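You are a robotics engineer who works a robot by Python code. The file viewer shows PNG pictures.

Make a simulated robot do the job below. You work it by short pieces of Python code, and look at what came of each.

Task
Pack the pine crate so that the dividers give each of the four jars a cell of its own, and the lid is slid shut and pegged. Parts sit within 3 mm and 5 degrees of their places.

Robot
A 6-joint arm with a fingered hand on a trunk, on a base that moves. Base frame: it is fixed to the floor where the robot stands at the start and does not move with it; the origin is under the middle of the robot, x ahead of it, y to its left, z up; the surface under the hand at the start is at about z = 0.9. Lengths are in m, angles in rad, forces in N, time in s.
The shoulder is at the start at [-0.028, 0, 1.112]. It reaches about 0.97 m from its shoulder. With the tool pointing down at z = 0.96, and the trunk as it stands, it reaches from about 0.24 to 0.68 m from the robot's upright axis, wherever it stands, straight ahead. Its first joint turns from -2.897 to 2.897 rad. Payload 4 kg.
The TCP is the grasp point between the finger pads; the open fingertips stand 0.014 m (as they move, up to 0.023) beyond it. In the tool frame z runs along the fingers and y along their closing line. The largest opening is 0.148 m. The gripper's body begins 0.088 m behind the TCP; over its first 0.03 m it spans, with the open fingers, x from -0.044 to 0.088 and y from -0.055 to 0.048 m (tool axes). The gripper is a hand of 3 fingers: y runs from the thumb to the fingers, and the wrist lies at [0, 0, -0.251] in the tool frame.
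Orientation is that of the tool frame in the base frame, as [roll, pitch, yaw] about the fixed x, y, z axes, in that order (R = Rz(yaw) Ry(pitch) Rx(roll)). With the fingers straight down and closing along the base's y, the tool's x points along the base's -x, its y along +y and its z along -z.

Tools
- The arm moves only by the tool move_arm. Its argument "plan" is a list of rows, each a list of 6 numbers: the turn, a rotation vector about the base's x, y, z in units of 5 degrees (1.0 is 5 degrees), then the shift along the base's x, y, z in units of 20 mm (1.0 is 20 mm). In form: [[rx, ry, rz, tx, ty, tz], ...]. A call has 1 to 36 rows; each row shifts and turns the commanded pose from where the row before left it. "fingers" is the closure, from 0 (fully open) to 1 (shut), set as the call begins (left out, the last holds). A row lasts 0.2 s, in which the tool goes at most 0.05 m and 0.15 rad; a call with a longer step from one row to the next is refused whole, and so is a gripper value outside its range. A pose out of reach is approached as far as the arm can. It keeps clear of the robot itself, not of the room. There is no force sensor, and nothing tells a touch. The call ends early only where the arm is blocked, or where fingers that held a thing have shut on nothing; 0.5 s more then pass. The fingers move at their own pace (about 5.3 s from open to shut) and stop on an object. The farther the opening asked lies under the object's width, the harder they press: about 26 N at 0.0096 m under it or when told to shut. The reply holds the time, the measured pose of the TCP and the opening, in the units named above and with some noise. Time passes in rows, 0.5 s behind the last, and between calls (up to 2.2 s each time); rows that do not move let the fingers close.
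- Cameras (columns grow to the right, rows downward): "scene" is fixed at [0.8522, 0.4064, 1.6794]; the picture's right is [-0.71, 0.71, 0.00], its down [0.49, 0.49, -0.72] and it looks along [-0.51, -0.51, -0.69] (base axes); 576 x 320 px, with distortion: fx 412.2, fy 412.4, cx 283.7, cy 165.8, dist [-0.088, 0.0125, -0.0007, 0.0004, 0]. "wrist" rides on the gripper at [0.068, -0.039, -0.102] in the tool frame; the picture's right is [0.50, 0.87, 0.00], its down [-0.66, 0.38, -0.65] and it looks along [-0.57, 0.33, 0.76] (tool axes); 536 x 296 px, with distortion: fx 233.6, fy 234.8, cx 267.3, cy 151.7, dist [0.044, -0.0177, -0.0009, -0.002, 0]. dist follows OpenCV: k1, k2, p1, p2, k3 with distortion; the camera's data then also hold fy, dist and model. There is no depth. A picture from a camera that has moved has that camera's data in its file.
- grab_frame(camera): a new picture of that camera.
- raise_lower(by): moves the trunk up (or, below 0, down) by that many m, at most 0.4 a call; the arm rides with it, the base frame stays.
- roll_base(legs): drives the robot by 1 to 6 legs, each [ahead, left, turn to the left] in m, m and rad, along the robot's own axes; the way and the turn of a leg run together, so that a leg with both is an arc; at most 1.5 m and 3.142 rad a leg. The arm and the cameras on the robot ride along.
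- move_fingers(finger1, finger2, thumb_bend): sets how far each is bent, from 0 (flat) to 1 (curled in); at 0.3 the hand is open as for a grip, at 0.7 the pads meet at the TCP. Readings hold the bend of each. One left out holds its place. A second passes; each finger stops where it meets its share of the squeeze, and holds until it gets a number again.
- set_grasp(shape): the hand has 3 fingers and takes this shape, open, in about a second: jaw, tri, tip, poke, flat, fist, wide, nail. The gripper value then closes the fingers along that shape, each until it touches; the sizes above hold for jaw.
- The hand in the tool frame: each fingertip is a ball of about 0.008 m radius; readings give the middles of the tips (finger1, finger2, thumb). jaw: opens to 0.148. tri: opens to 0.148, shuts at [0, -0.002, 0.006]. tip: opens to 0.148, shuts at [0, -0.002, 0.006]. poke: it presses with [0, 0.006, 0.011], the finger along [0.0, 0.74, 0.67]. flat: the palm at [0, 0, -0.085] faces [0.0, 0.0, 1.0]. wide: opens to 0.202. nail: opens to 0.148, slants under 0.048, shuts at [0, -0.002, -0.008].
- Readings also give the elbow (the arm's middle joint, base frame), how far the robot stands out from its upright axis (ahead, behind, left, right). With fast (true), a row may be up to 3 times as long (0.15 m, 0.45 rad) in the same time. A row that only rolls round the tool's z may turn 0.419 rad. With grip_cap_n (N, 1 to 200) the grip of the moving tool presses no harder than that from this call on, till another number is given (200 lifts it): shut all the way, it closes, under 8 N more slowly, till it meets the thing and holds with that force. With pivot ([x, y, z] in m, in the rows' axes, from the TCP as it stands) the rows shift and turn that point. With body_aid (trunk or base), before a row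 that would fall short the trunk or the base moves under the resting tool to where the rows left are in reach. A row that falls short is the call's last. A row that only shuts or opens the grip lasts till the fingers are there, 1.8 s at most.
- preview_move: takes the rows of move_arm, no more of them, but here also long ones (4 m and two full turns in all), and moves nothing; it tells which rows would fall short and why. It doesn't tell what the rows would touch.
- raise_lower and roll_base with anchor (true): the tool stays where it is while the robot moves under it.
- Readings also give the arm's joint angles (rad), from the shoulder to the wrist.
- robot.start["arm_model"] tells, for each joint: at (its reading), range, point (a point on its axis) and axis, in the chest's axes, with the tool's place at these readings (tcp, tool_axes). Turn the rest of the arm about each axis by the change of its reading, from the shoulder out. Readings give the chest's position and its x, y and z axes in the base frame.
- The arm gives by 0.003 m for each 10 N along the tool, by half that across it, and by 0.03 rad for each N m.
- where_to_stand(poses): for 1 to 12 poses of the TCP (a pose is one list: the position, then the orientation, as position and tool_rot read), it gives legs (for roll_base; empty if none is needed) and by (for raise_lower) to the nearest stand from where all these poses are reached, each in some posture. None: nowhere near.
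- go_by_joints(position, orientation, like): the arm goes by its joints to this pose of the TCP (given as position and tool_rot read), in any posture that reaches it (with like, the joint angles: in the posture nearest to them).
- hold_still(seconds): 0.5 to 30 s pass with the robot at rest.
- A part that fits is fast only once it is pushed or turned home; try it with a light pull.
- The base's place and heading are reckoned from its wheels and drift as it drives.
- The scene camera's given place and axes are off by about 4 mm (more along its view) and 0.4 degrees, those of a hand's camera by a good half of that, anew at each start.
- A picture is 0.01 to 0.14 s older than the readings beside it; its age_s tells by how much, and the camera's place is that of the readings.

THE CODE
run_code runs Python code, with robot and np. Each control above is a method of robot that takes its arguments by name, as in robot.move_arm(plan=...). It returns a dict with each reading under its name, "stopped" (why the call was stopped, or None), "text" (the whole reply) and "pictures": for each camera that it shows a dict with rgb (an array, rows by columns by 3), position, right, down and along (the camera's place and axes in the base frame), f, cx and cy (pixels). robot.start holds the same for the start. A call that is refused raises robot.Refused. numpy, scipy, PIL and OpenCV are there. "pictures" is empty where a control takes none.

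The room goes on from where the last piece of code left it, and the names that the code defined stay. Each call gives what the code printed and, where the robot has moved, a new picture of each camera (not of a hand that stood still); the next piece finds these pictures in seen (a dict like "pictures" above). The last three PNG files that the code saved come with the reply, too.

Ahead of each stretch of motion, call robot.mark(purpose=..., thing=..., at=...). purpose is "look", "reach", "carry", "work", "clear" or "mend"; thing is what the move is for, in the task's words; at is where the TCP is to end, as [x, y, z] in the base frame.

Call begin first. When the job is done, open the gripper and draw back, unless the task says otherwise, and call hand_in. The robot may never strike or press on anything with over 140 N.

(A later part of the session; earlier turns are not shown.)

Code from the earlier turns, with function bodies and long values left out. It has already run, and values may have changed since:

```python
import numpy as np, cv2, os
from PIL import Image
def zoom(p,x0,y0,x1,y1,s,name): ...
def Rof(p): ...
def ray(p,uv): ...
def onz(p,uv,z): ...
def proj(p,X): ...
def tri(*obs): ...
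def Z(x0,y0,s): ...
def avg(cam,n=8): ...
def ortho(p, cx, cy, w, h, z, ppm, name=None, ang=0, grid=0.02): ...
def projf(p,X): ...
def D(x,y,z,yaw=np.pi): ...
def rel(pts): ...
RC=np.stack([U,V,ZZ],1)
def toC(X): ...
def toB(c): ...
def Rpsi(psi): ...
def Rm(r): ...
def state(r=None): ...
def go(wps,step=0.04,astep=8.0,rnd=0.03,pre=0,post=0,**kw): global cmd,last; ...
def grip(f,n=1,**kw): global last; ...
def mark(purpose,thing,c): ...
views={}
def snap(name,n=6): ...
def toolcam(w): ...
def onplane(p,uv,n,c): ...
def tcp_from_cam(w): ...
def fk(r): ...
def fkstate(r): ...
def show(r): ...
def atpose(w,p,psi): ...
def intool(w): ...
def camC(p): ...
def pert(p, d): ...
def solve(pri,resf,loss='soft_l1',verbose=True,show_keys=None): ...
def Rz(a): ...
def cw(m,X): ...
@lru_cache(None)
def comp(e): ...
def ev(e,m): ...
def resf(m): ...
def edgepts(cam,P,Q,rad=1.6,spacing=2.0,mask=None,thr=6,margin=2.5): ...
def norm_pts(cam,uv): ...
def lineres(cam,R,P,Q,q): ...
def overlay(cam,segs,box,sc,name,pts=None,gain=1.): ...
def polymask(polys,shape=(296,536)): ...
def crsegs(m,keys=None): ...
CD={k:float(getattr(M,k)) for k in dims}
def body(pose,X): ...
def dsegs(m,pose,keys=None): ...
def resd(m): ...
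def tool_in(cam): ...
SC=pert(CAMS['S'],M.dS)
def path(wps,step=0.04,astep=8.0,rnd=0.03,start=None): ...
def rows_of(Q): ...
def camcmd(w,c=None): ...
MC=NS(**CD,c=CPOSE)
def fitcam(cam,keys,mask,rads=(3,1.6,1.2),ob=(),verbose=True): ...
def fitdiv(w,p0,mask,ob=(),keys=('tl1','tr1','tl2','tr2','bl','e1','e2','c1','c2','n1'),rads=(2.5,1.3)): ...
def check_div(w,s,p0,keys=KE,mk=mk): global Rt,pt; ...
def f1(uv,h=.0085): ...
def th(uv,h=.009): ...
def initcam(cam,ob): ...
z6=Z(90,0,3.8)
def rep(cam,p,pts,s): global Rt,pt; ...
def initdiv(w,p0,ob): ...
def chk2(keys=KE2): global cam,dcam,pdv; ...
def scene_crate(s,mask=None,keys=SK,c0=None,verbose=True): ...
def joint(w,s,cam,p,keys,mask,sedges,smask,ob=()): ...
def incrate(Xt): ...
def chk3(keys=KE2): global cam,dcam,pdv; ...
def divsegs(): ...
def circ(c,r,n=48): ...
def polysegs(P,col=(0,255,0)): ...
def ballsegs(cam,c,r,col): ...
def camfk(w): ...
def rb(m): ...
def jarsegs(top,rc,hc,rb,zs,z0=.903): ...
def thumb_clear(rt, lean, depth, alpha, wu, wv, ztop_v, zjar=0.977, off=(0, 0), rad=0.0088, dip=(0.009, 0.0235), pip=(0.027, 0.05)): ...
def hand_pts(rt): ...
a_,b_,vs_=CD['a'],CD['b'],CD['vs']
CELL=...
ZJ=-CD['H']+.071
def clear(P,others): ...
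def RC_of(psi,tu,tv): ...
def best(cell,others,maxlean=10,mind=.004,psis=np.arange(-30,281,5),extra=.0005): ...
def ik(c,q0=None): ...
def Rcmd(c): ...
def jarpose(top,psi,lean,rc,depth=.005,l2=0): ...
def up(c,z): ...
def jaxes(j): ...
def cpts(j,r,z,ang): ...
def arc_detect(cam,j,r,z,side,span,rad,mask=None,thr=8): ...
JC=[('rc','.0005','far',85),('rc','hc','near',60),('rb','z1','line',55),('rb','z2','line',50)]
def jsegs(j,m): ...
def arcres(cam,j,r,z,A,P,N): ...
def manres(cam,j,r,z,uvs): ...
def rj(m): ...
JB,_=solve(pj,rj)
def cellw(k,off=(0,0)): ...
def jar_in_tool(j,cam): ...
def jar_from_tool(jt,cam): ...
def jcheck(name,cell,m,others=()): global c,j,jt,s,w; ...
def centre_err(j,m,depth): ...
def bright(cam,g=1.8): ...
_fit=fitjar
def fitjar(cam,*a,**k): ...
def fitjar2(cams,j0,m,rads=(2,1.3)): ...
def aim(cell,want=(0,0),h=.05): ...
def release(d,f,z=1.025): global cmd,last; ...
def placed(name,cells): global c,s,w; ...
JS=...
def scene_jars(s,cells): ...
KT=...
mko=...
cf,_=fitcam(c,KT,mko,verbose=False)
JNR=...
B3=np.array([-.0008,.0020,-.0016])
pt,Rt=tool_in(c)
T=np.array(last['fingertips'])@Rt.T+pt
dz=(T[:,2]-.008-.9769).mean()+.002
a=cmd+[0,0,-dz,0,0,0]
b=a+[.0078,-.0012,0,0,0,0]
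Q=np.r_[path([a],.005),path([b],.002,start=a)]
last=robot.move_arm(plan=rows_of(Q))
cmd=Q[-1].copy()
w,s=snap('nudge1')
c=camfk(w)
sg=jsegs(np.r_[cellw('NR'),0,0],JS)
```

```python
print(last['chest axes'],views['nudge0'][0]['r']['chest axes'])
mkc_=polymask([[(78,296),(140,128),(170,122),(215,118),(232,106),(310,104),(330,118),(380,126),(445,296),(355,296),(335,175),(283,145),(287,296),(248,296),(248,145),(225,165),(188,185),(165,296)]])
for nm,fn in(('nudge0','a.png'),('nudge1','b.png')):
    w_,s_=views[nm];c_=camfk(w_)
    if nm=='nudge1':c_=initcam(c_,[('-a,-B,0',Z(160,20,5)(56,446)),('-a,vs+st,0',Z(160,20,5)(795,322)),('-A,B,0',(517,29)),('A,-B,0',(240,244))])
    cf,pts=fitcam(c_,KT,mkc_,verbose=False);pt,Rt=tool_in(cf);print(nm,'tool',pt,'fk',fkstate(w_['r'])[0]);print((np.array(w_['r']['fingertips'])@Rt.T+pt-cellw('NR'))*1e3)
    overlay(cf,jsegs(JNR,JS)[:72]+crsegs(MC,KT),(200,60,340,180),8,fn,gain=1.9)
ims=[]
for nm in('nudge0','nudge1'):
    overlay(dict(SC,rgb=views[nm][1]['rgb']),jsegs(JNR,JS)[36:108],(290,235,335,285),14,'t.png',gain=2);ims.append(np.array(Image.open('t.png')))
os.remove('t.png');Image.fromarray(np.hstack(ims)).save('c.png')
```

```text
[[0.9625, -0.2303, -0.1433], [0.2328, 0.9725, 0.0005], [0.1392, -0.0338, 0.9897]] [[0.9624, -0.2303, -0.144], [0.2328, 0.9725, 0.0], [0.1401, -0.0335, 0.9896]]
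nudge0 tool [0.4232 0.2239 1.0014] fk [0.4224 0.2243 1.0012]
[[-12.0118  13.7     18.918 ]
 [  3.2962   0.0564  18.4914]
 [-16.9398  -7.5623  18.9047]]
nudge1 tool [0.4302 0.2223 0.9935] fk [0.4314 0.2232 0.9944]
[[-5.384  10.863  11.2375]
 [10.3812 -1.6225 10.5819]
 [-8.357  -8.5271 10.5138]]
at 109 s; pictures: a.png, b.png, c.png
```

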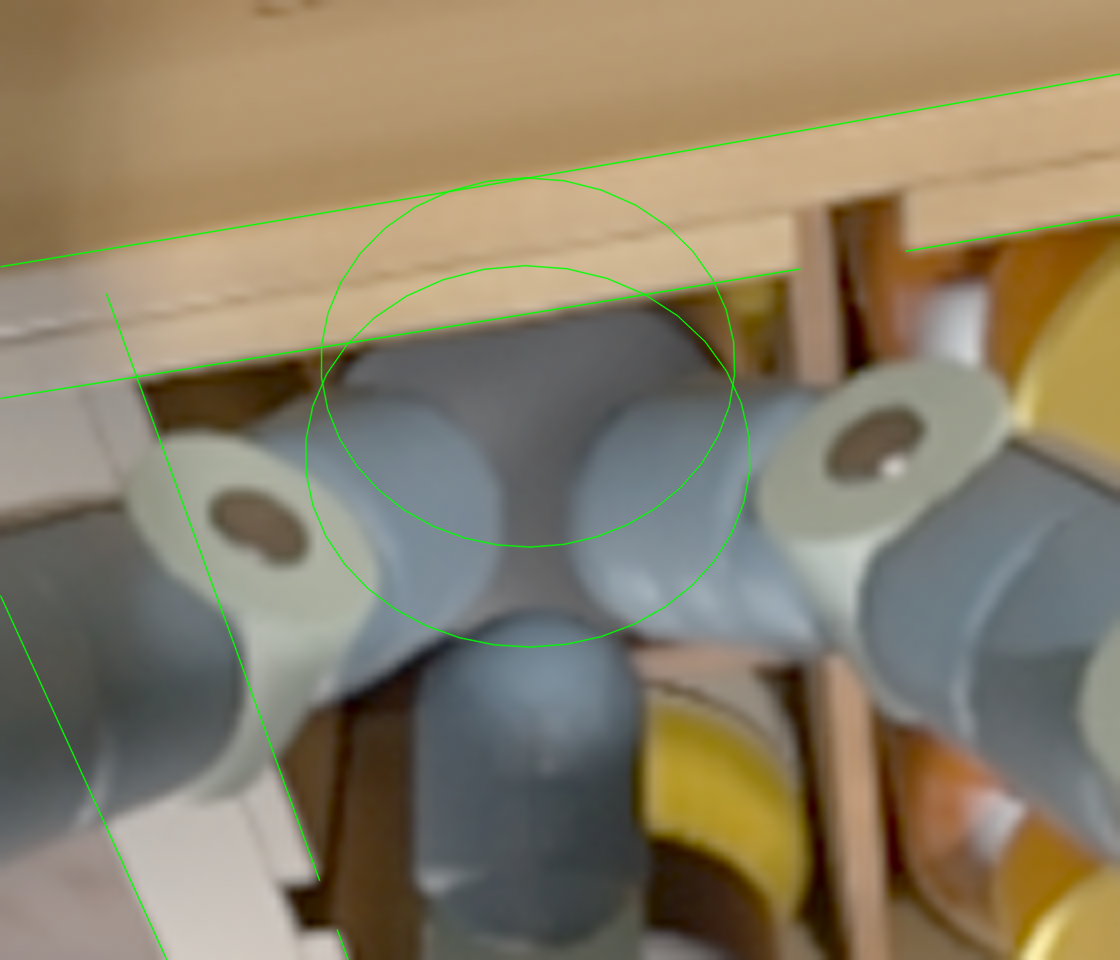

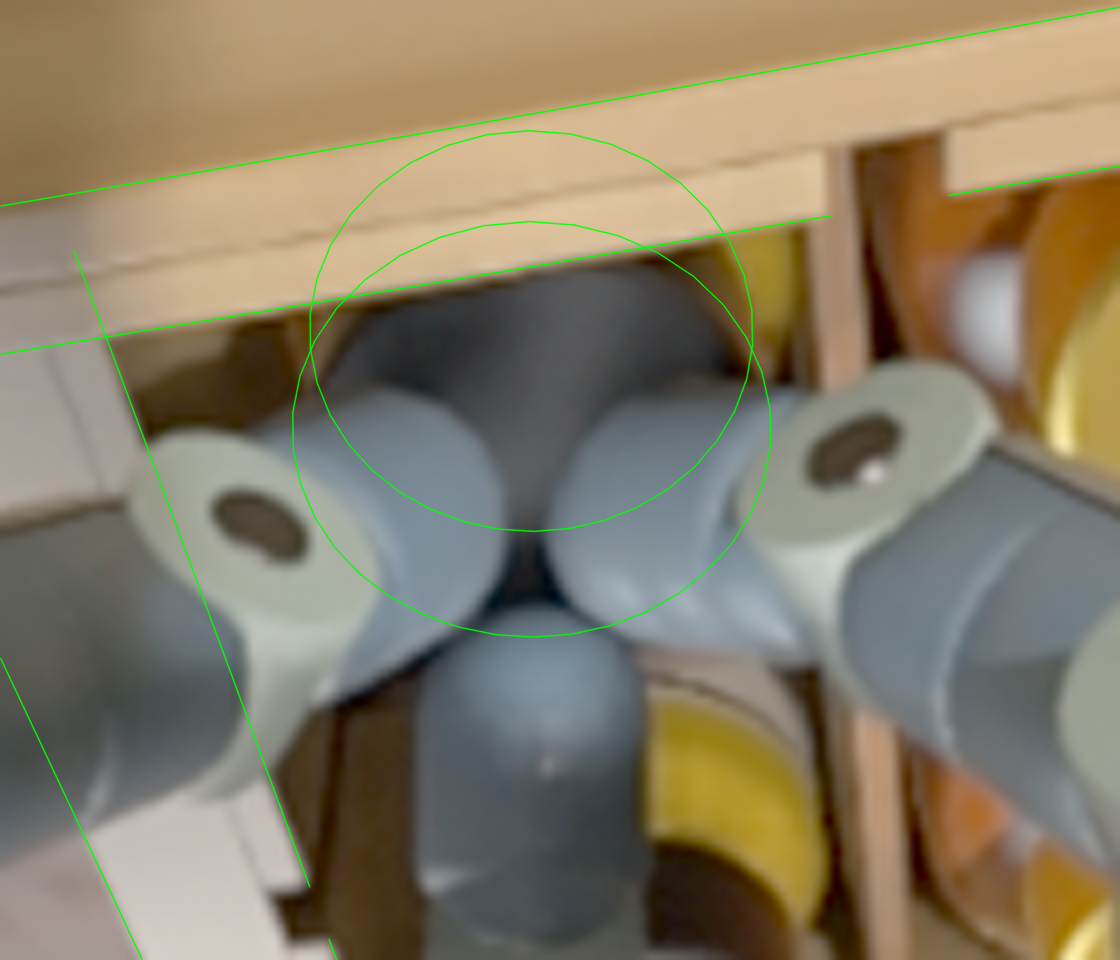

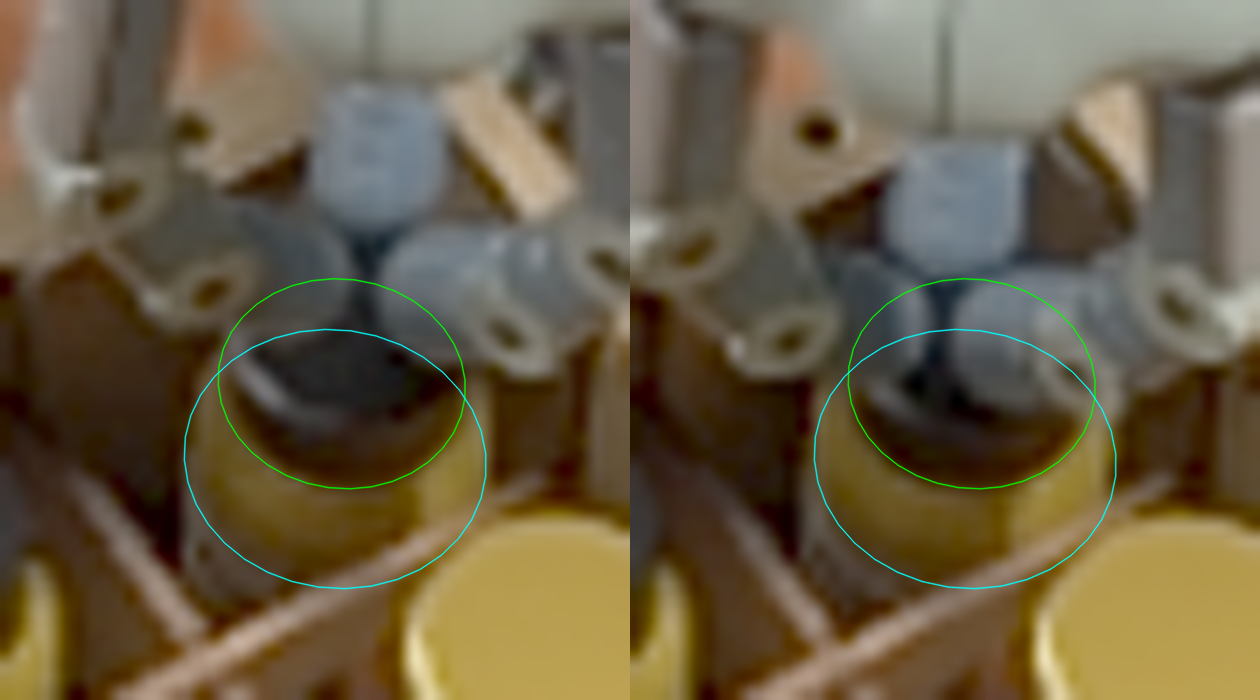

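```python
from scipy.optimize import differential_evolution
m,_=solve({'j':(JNR,np.array([.003,.003,.0002,.001,.001]))},lambda m:manres(cf,m.j,JS.rc,.0005,np.array([Z(200,60,8)(*u) for u in[(322,385),(372,312),(662,272),(735,358)]]))/.4,verbose=False);print((m.j[:3]-cellw('NR'))*1e3)
jc=np.array(CELL['NR'][:2])+[-.0055,.0007]
ACT=dict(CELL);ACT['NL']=(CELL['NL'][0]-.0021,CELL['NL'][1]+.0015,.021);ACT['FR']=(CELL['FR'][0]+.001,CELL['FR'][1]-.001,.018)
def clear2(P):
    def wall(dx,dz):return np.where(dz>0,np.hypot(np.maximum(dx,0),dz),np.maximum(dx,dz))
    d=[wall(a_-np.abs(P[...,0]),P[...,2]),wall(b_+P[...,1],P[...,2]+CD['hf'])]
    for o in('NL','FR','FL'):
        c=ACT[o];d.append(wall(np.hypot(P[...,0]-c[0],P[...,1]-c[1])-c[2],P[...,2]-ZJ))
    return np.min(d,0)-np.r_[np.linspace(.008,.0085,10),np.full(9,.0085)]
def cfg(x):
    R=RC.T@Rcmd([0,0,0,x[3],x[4],x[5]]);return hand_pts(x[6])@R.T+[jc[0]+x[0],jc[1]+x[1],ZJ+x[2]]
def capd(P):
    dx=np.hypot(P[...,0]-jc[0],P[...,1]-jc[1])-.017;dz=P[...,2]-ZJ+.001;return np.where(dz>0,np.hypot(np.maximum(dx,0),dz),np.maximum(dx,dz))-.009
for allow in(0,.001,.002,.003):
    def cost(x):
        P=cfg(x);return (P[:,0,2]-ZJ).max()*1e3+.1*(P[:,0,2]-ZJ).mean()*1e3+2e4*np.maximum(0,-clear2(P).min(1)).sum()+2e4*np.maximum(0,-capd(P).min(1)-[0,0,allow]).sum()+.03*np.hypot(x[4],x[5])
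    r=differential_evolution(cost,[(-.006,.008),(-.006,.008),(-.008,.015),(115,160),(-5,22),(-15,15),(.022,.034)],seed=1,maxiter=120,popsize=12,tol=1e-4,polish=False);P=cfg(r.x)
    print(allow,r.x,'tip z',((P[:,0,2]-ZJ)*1e3).round(1),'dirs',np.degrees(np.arctan2(P[:,0,1]-jc[1],P[:,0,0]-jc[0])).round(),'r',(np.hypot(*(P[:,0,:2]-jc).T)*1e3).round(1),'cl',(clear2(P).min(1)*1e3).round(1))
```

```text
[-4.5572  1.6904 -0.0619]
0 [  0.0017   0.0047   0.005  141.1399  11.8027  -8.8762   0.0277] tip z [ 0.4 -7.   5.1] dirs [ 108.   -0. -134.] r [31.7 26.9 23.7] cl [0.9 0.4 0. ]
0.001 [  0.0039   0.0003   0.0022 129.9769  15.4848 -12.6805   0.0261] tip z [ -1.7 -11.5   3.8] dirs [  95.  -19. -136.] r [26.  26.4 23.5] cl [0.  0.6 0.2]
0.002 [ -0.0004   0.0079   0.003  146.1342   9.7851 -11.8245   0.0284] tip z [ 0.1 -9.9  2.2] dirs [ 113.   13. -137.] r [36.1 26.  23.2] cl [0.1 0.2 0. ]
0.003 [  0.004    0.0007   0.0016 129.7227  12.1533 -14.3839   0.0256] tip z [ -1.  -11.9   1.5] dirs [  94.  -17. -137.] r [26.2 26.  22.7] cl [0.9 1.1 0. ]
at 109 s; pictures: none, as the robot has not moved
```

```python
def plan_grip(allow=.0015):
    def cost(x):
        P=cfg(x);return (P[:,0,2]-ZJ).max()*1e3+.05*(P[:,0,2]-ZJ).mean()*1e3+2e4*np.maximum(0,[.0007,.0007,0]-clear2(P).min(1)).sum()+2e4*np.maximum(0,-capd(P).min(1)-[-.0008,-.0008,allow]).sum()+.1*np.hypot(x[4],x[5])+.15e3*np.hypot(x[0],x[1])
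    r=differential_evolution(cost,[(-.006,.008),(-.006,.008),(-.008,.015),(115,160),(-5,22),(-15,15),(.0275,.0276)],seed=1,maxiter=200,popsize=14,tol=1e-4,polish=False);P=cfg(r.x)
    print(r.x,'tip z',((P[:,0,2]-ZJ)*1e3).round(1),'dirs',np.degrees(np.arctan2(P[:,0,1]-jc[1],P[:,0,0]-jc[0])).round(),'r',(np.hypot(*(P[:,0,:2]-jc).T)*1e3).round(1),'cl',(clear2(P).min(1)*1e3).round(1));return r.x
x=plan_grip()
G=np.r_[cw(MC,[jc[0]+x[0],jc[1]+x[1],ZJ+x[2]])+[-.0003,.0018,-.0015],x[3:6]]
mark('mend','mustard jar',G)
go([up(cmd,.999)],step=0.015)
go([up(G,1.004)],step=0.012,astep=5,fingers=0.735)
w,s=snap('nudge2');c=camfk(w);cf,pts=fitcam(c,KT,mko,verbose=False,rads=(4,2,1.3))
sg=jsegs(np.r_[cw(MC,[jc[0],jc[1],ZJ]),0,0],JS)[:72]
overlay(cf,sg+crsegs(MC,KT),(200,60,340,180),8,'a.png',gain=1.9);overlay(dict(SC,rgb=s['rgb']),sg,(280,230,350,290),16,'b.png',gain=2)
print('tool-cmd',tool_in(cf)[0]-cmd[:3])
```

```text
[  0.0013   0.0057   0.0044 142.7328   9.7063  -7.8393   0.0275] tip z [-0.2 -6.7  3.5] dirs [ 109.    4. -134.] r [32.5 26.9 23. ] cl [0.7 1.3 0. ]
3 rows
t 109.8 cmd [  0.4308   0.2243   0.999  140.       0.       0.    ] grip 0.0079 stopped None
  read-cmd [ 1.3 -2.1  1.5] -0.20 [-0.01 -0.19]  fk-cmd [-0.3 -1.2  1.7] -0.23 [-0.02 -0.11]
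  tips [[0.0108, 0.0077, 0.0059], [-0.0116, 0.0062, 0.0069], [0.0001, -0.0125, 0.0066]] q [-0.859, 0.393, 0.0, 1.712, -0.136, 0.948, 0.068] chest [0.0158, -0.1613, 1.1155] [-0.263, 0.054]
6 rows
t 111.3 cmd [  0.4271   0.2304   1.004  142.7328   9.7063  -7.8393] grip 0.0377 stopped None
  read-cmd [ 0.6 -1.9  0.5] -0.47 [-11.94  -2.92]  fk-cmd [-0.3 -1.4  1. ] -0.44 [-12.    -2.98]
  tips [[0.0235, 0.0146, 0.0062], [-0.0237, 0.0145, 0.0063], [0.0001, -0.0277, 0.0059]] q [-0.813, 0.503, 0.0, 1.518, 0.014, 1.204, -0.11] chest [0.0158, -0.1614, 1.1155] [-0.263, 0.054]
tool-cmd [ 0.     -0.002   0.0011]
at 111 s; pictures: scene, wrist, a.png, b.png
```

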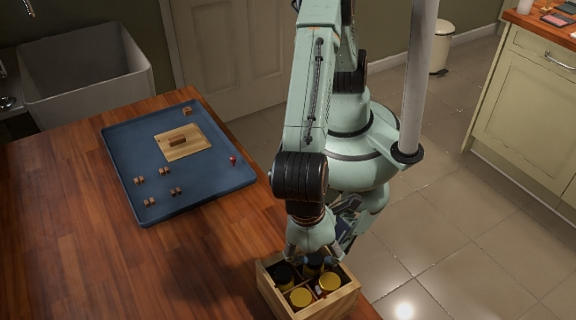

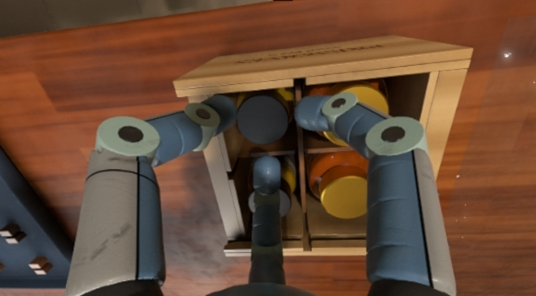

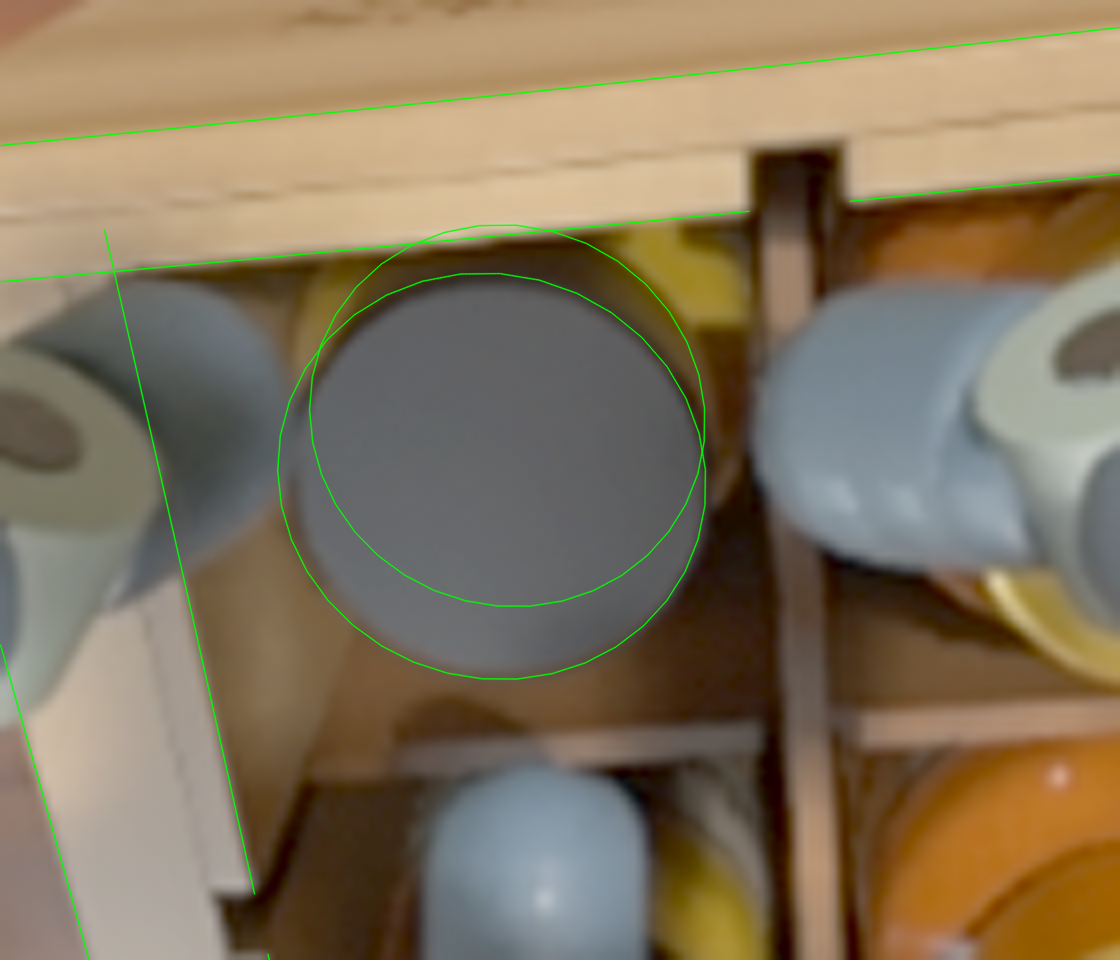

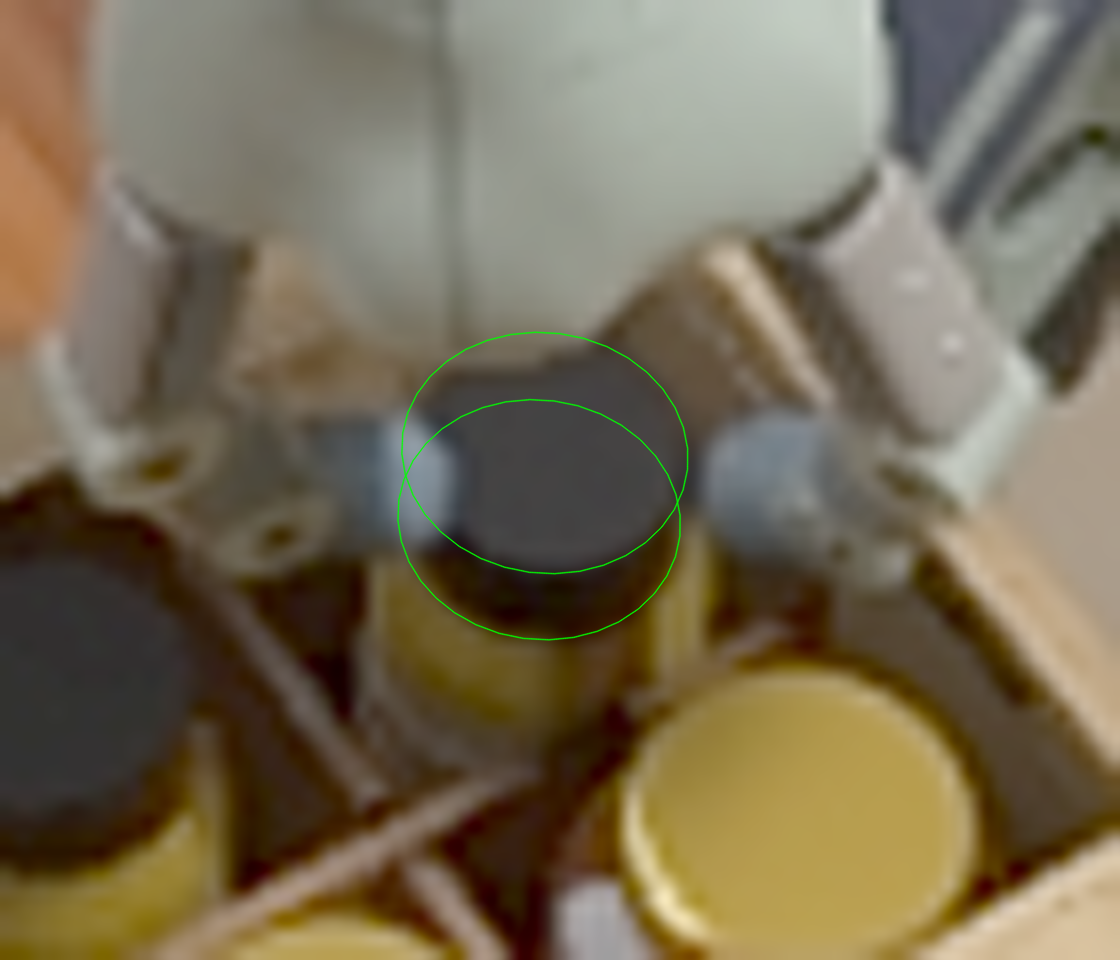

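```python
a=G+[0,.0002,.0002,0,0,0];b=a+[.0062,0,-.001,0,0,0]
Q=np.r_[path([a],.008),path([b],.002,start=a)[1:]];last=robot.move_arm(plan=rows_of(Q));cmd=Q[-1].copy();show(last)
w,s=snap('nudge3');c=camfk(w);MC.c=scene_crate(s);cf,pts=fitcam(c,KT,mko,verbose=False,rads=(4,2,1.3))
sg=jsegs(np.r_[cellw('NR'),0,0],JS)
overlay(cf,sg[:72]+crsegs(MC,KT),(200,70,340,190),8,'a.png',gain=1.9);overlay(dict(SC,rgb=s['rgb']),sg,(280,230,350,290),16,'b.png',gain=2)
print('tool-cmd',tool_in(cf)[0]-cmd[:3])
```

```text
t 114.0 cmd [  0.4333   0.2306   0.9789 142.7328   9.7063  -7.8393] grip 0.0408 stopped None
  read-cmd [-0.4 -1.7  1.4] -0.35 [-11.87  -2.85]  fk-cmd [-0.  -1.1  2. ] -0.30 [-11.89  -2.96]
  tips [[0.0237, 0.013, 0.0062], [-0.024, 0.0142, 0.0055], [-0.0003, -0.0281, 0.0047]] q [-0.801, 0.543, 0.0, 1.522, 0.012, 1.159, -0.124] chest [0.0155, -0.1616, 1.1155] [-0.263, 0.054]
crate moved mm [-0.07  0.59] deg -0.3
tool-cmd [-0.0002 -0.0015  0.0022]
at 114 s; pictures: scene, wrist, a.png, b.png
```

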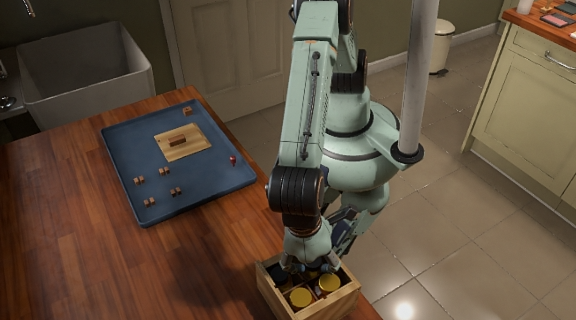

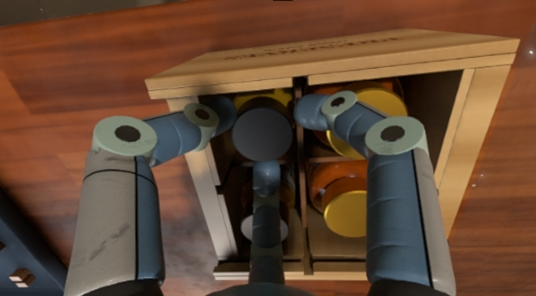

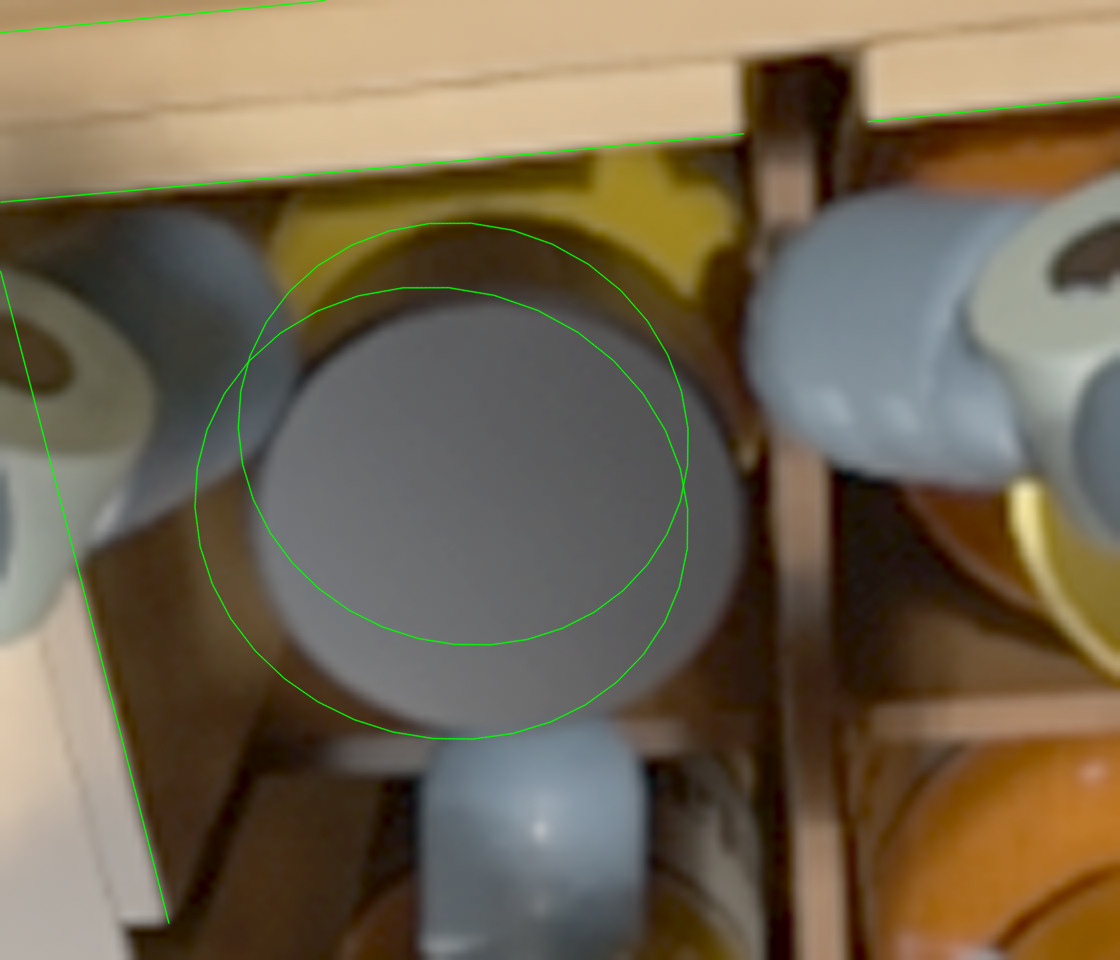

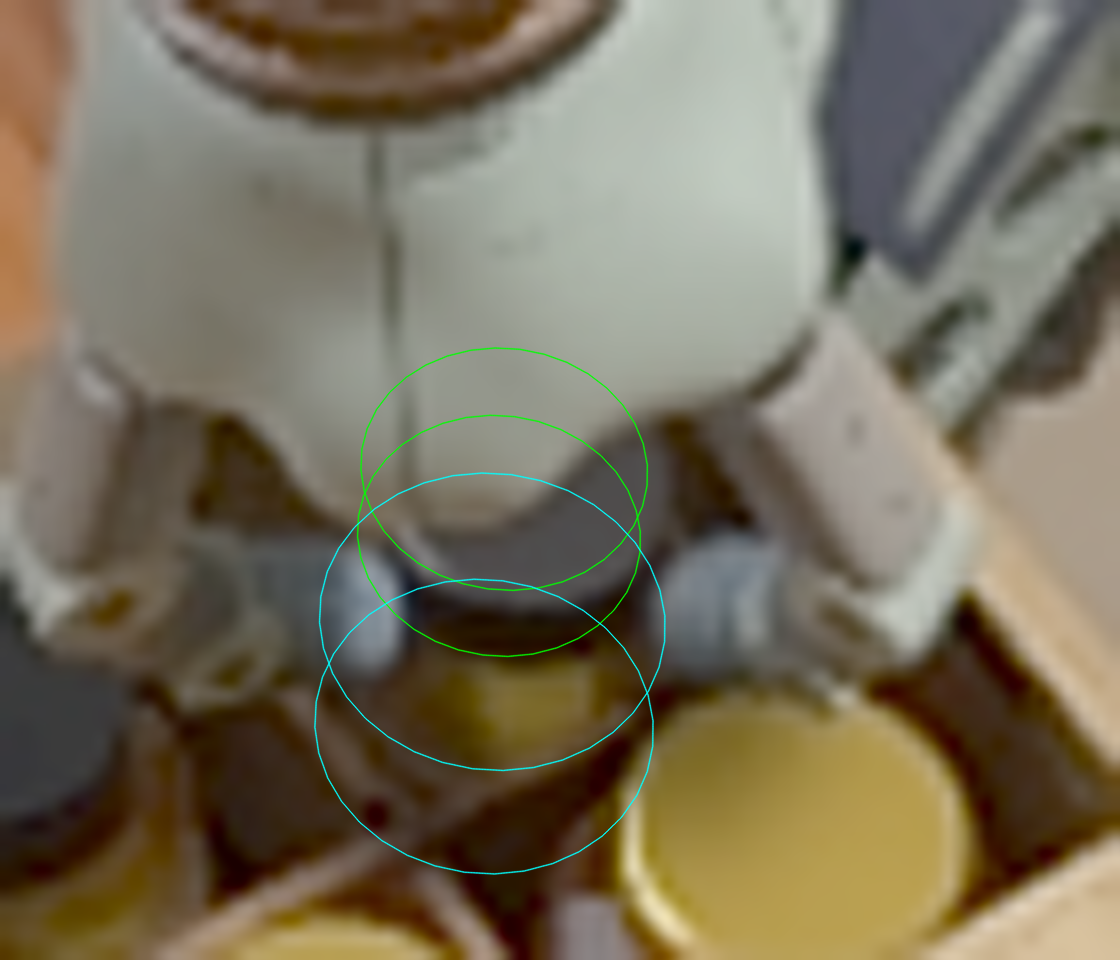

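```python
z9=Z(200,70,8);zs=Z(280,230,16);sc_=dict(SC,rgb=s['rgb'])
def f(m): return np.r_[manres(cf,m.j,JS.rc,.0005,np.array([z9(*u) for u in[(249,510),(300,655),(390,718),(660,684),(748,520),(490,288),(620,325)]])),manres(cf,m.j,JS.rc,JS.hc,np.array([z9(*u) for u in[(325,295),(400,232),(500,211),(600,233),(690,300)]]))]/.3
m,_=solve({'j':(np.r_[cellw('NR')+[0,.004,.0008],0,0],np.array([.004,.004,.0006,.1,.1]))},f);j=m.j
print('top',(j[:3]-cellw('NR'))*1e3,'base',(j[:3]-jaxes(j)[:,2]*.071-cellw('NR'))[:2]*1e3)
overlay(cf,jsegs(j,JS)+polysegs(cpts(j,.0222,.026,np.linspace(0,6.3,37)),(255,0,0)),(200,70,340,190),8,'a.png',gain=1.9)
pt,Rt=tool_in(cf);P=((hand_pts(.0275)@Rt.T+pt)-MC.c[:3])@Rz(MC.c[3]);print('tips z',(P[:,0,2]-ZJ)*1e3,'clear',clear2(P).min(1)*1e3)
```

```text
j [ 0.4317  0.2265  0.9783 -0.0291  0.0542] +- [0.0002 0.0002 0.0005 0.02   0.0119]
rms 1.238068371334697 n 12
top [-0.1871  4.2779  1.4526] base [-4.0328  2.2102]
tips z [-0.1725 -6.7345  3.1029] clear [-1.216  -2.7511  0.1574]
at 114 s; pictures: a.png
```

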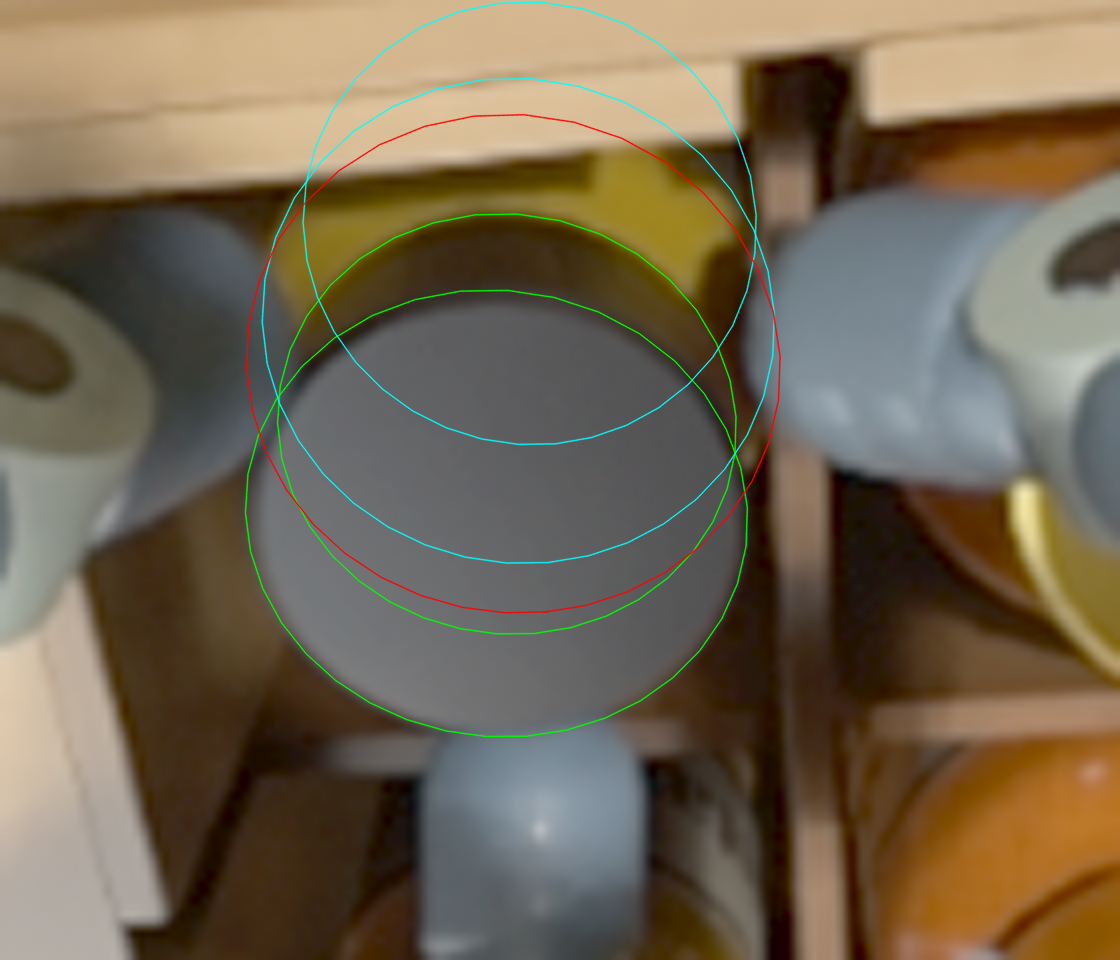

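```python
go([cmd+[-.001,-.0025,-.0005,0,0,0]],step=.003,post=2,fingers=1.0,grip_cap_n=8)
w,s=snap('nudge4');c=camfk(w);MC.c=scene_crate(s);cf,pts=fitcam(c,KT,mko,verbose=False,rads=(4,2,1.3))
JC_full=JC;JC=JC_full[:2]
j,pp=_fit(bright(cf,1.9),j,JS,rads=(2.5,1.5),tsig=.05);print('top',(j[:3]-cellw('NR'))*1e3,'base',(j[:3]-jaxes(j)[:,2]*.071-cellw('NR'))[:2]*1e3)
overlay(cf,jsegs(j,JS)+crsegs(MC,KT),(200,70,340,190),8,'a.png',pp,gain=1.9);overlay(cf,[],(200,70,340,190),8,'c.png',gain=1.9)
overlay(dict(SC,rgb=s['rgb']),sum([jsegs(np.r_[cellw(k),0,0],m_)[:36] for k,m_ in[('NR',JS),('FR',JS),('NL',JB),('FL',JB)]],[]),(250,220,370,320),10,'b.png',gain=2)
```

```text
5 rows
t 116.0 cmd [  0.4323   0.2281   0.9784 142.7328   9.7063  -7.8393] grip 0.0338 stopped None
  read-cmd [0.7 0.  1.7] -0.47 [-11.93  -3.  ]  fk-cmd [ 0.7 -0.3  1.2] -0.53 [-11.91  -2.98]
  tips [[0.0193, 0.0114, 0.0052], [-0.02, 0.0123, 0.0048], [-0.0004, -0.0267, 0.0061]] q [-0.799, 0.541, 0.0, 1.529, 0.012, 1.154, -0.122] chest [0.0158, -0.1611, 1.1155] [-0.263, 0.054]
crate moved mm [-0.07  0.42] deg -0.29
j [ 0.4324  0.2249  0.9772 -0.0359  0.0425] +- [0.0004 0.0003 0.0003 0.0332 0.0355]
rms 0.7594208299893886 n 46
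top [0.4977 2.8292 0.3678] base [-2.5168  0.2848]
at 116 s; pictures: scene, wrist, a.png, c.png, b.png
```

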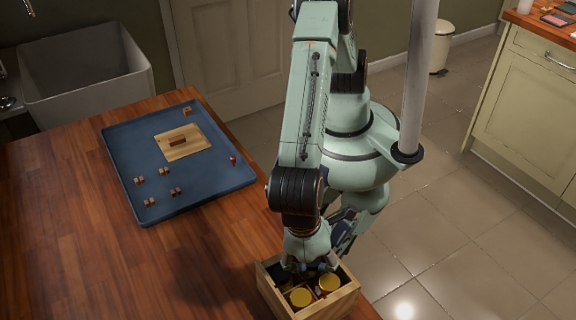

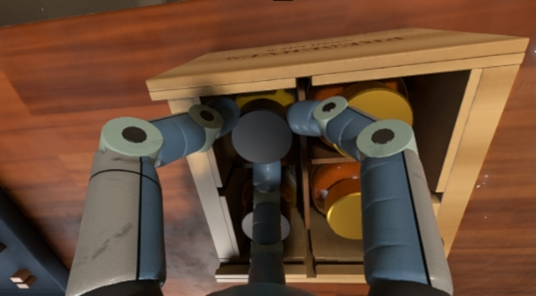

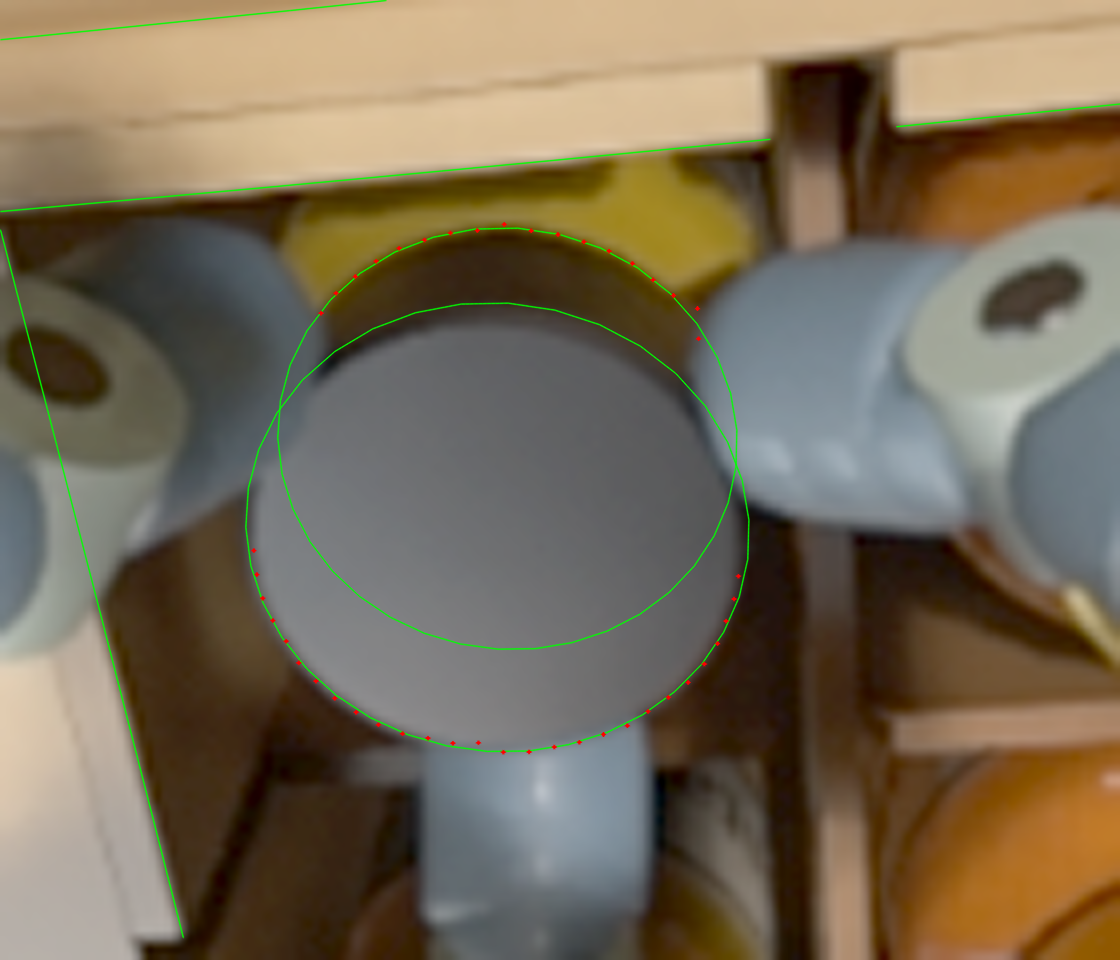

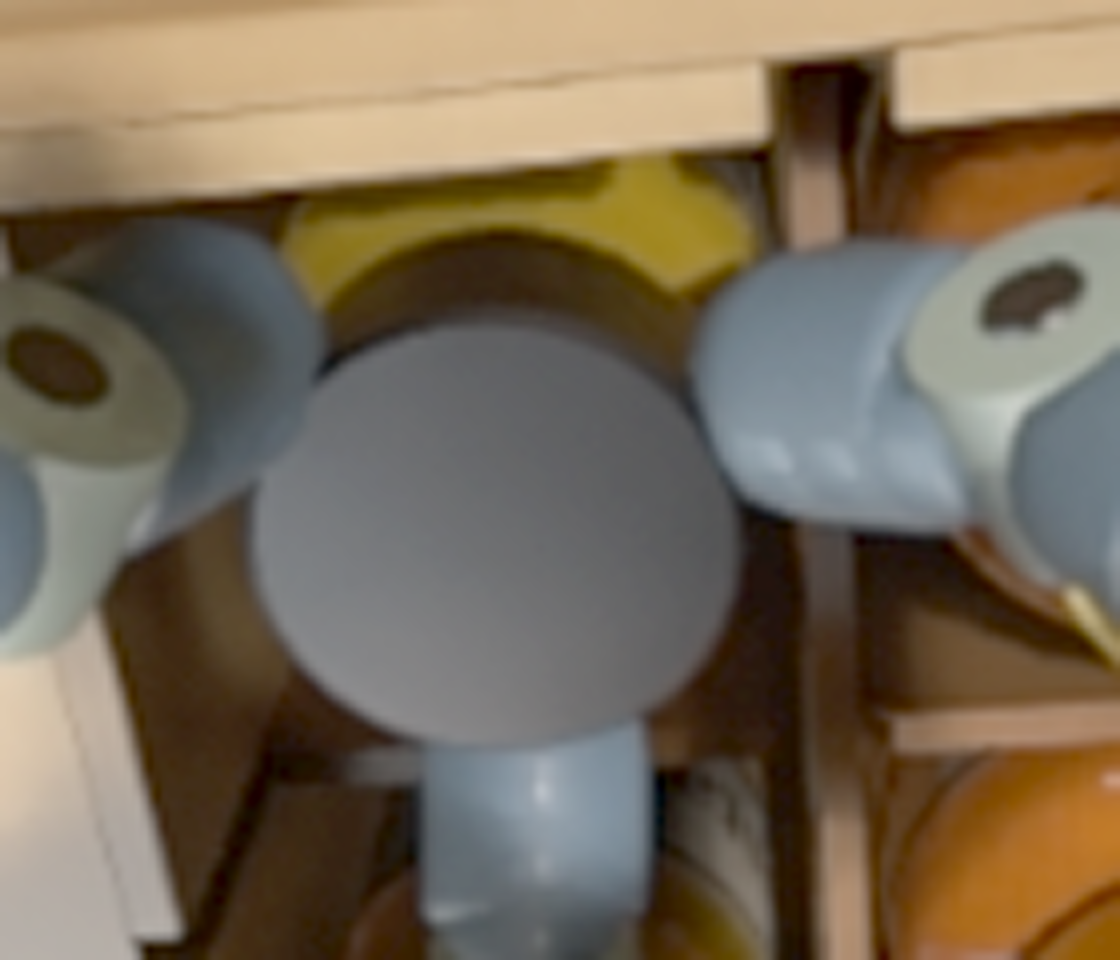

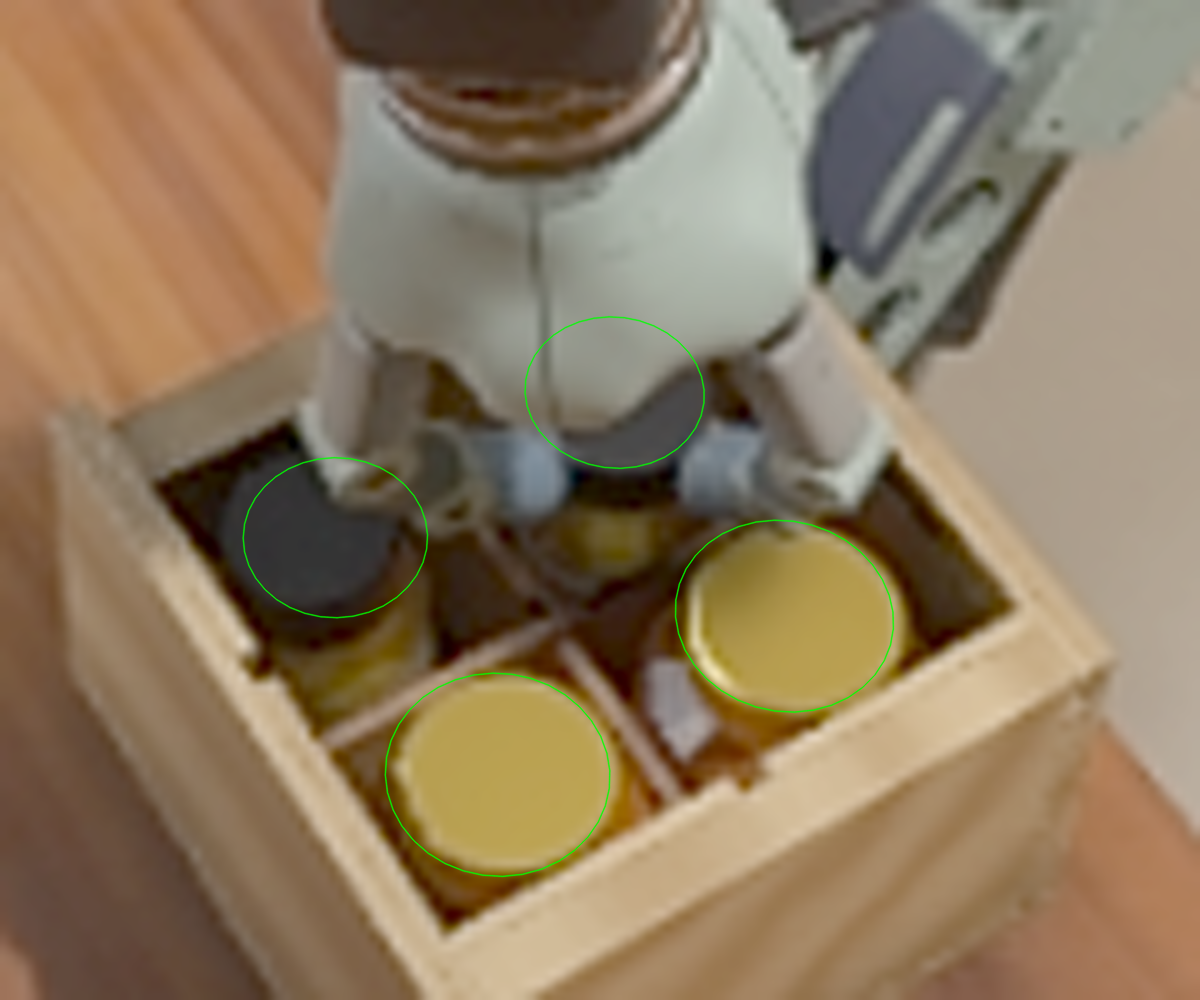

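```python
a=cmd+[0,0,.0022,0,0,0];b=a+[-.0006,0,0,0,-1.635,2.148];d=b+[0,0,-.0022,0,0,0]
Q=np.array([cmd,(cmd+a)/2,a,(a+b)/2,b,(b+d)/2,d]);last=robot.move_arm(plan=rows_of(Q));cmd=Q[-1].copy();show(last)
def look_nr(name):
    global w,s,c,cf,j
    w,s=snap(name);c=camfk(w);MC.c=scene_crate(s);cf,pts=fitcam(c,KT,mko,verbose=False,rads=(4,2,1.3))
    j,pp=_fit(bright(cf,1.9),np.r_[j[:3],0,0],JS,rads=(3,2,1.5),tsig=.05);print('top',(j[:3]-cellw('NR'))*1e3,'base',(j[:3]-jaxes(j)[:,2]*.071-cellw('NR'))[:2]*1e3)
    cs=sum([jsegs(np.r_[cellw(k),0,0],m_)[:72] for k,m_ in[('NR',JS),('FR',JS),('NL',JB),('FL',JB)]],[])
    overlay(cf,cs,(200,70,340,260),6,'a.png',gain=1.9)
    overlay(dict(SC,rgb=s['rgb']),cs,(250,220,370,320),10,'b.png',gain=2)
look_nr('nudge5')
```

```text
t 117.7 cmd [  0.4317   0.2281   0.9784 142.7328   8.0713  -5.6913] grip 0.0342 stopped None
  read-cmd [ 0.1 -0.3  1.9] -0.47 [-9.45 -3.05]  fk-cmd [ 0.7 -1.3  1.6] -0.42 [-9.41 -3.26]
  tips [[0.0197, 0.0111, 0.006], [-0.0205, 0.0108, 0.0059], [0.0001, -0.0249, 0.0046]] q [-0.815, 0.52, 0.0, 1.562, -0.026, 1.115, -0.086] chest [0.0159, -0.1611, 1.1155] [-0.263, 0.054]
crate moved mm [-0.15  0.35] deg -0.29
j [ 0.4319  0.2243  0.9779 -0.0256  0.0489] +- [0.0003 0.0003 0.0004 0.0342 0.0358]
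rms 0.7061505327327743 n 43
top [0.1041 2.2629 1.0554] base [-3.365   0.4441]
at 118 s; pictures: scene, wrist, a.png, b.png
```

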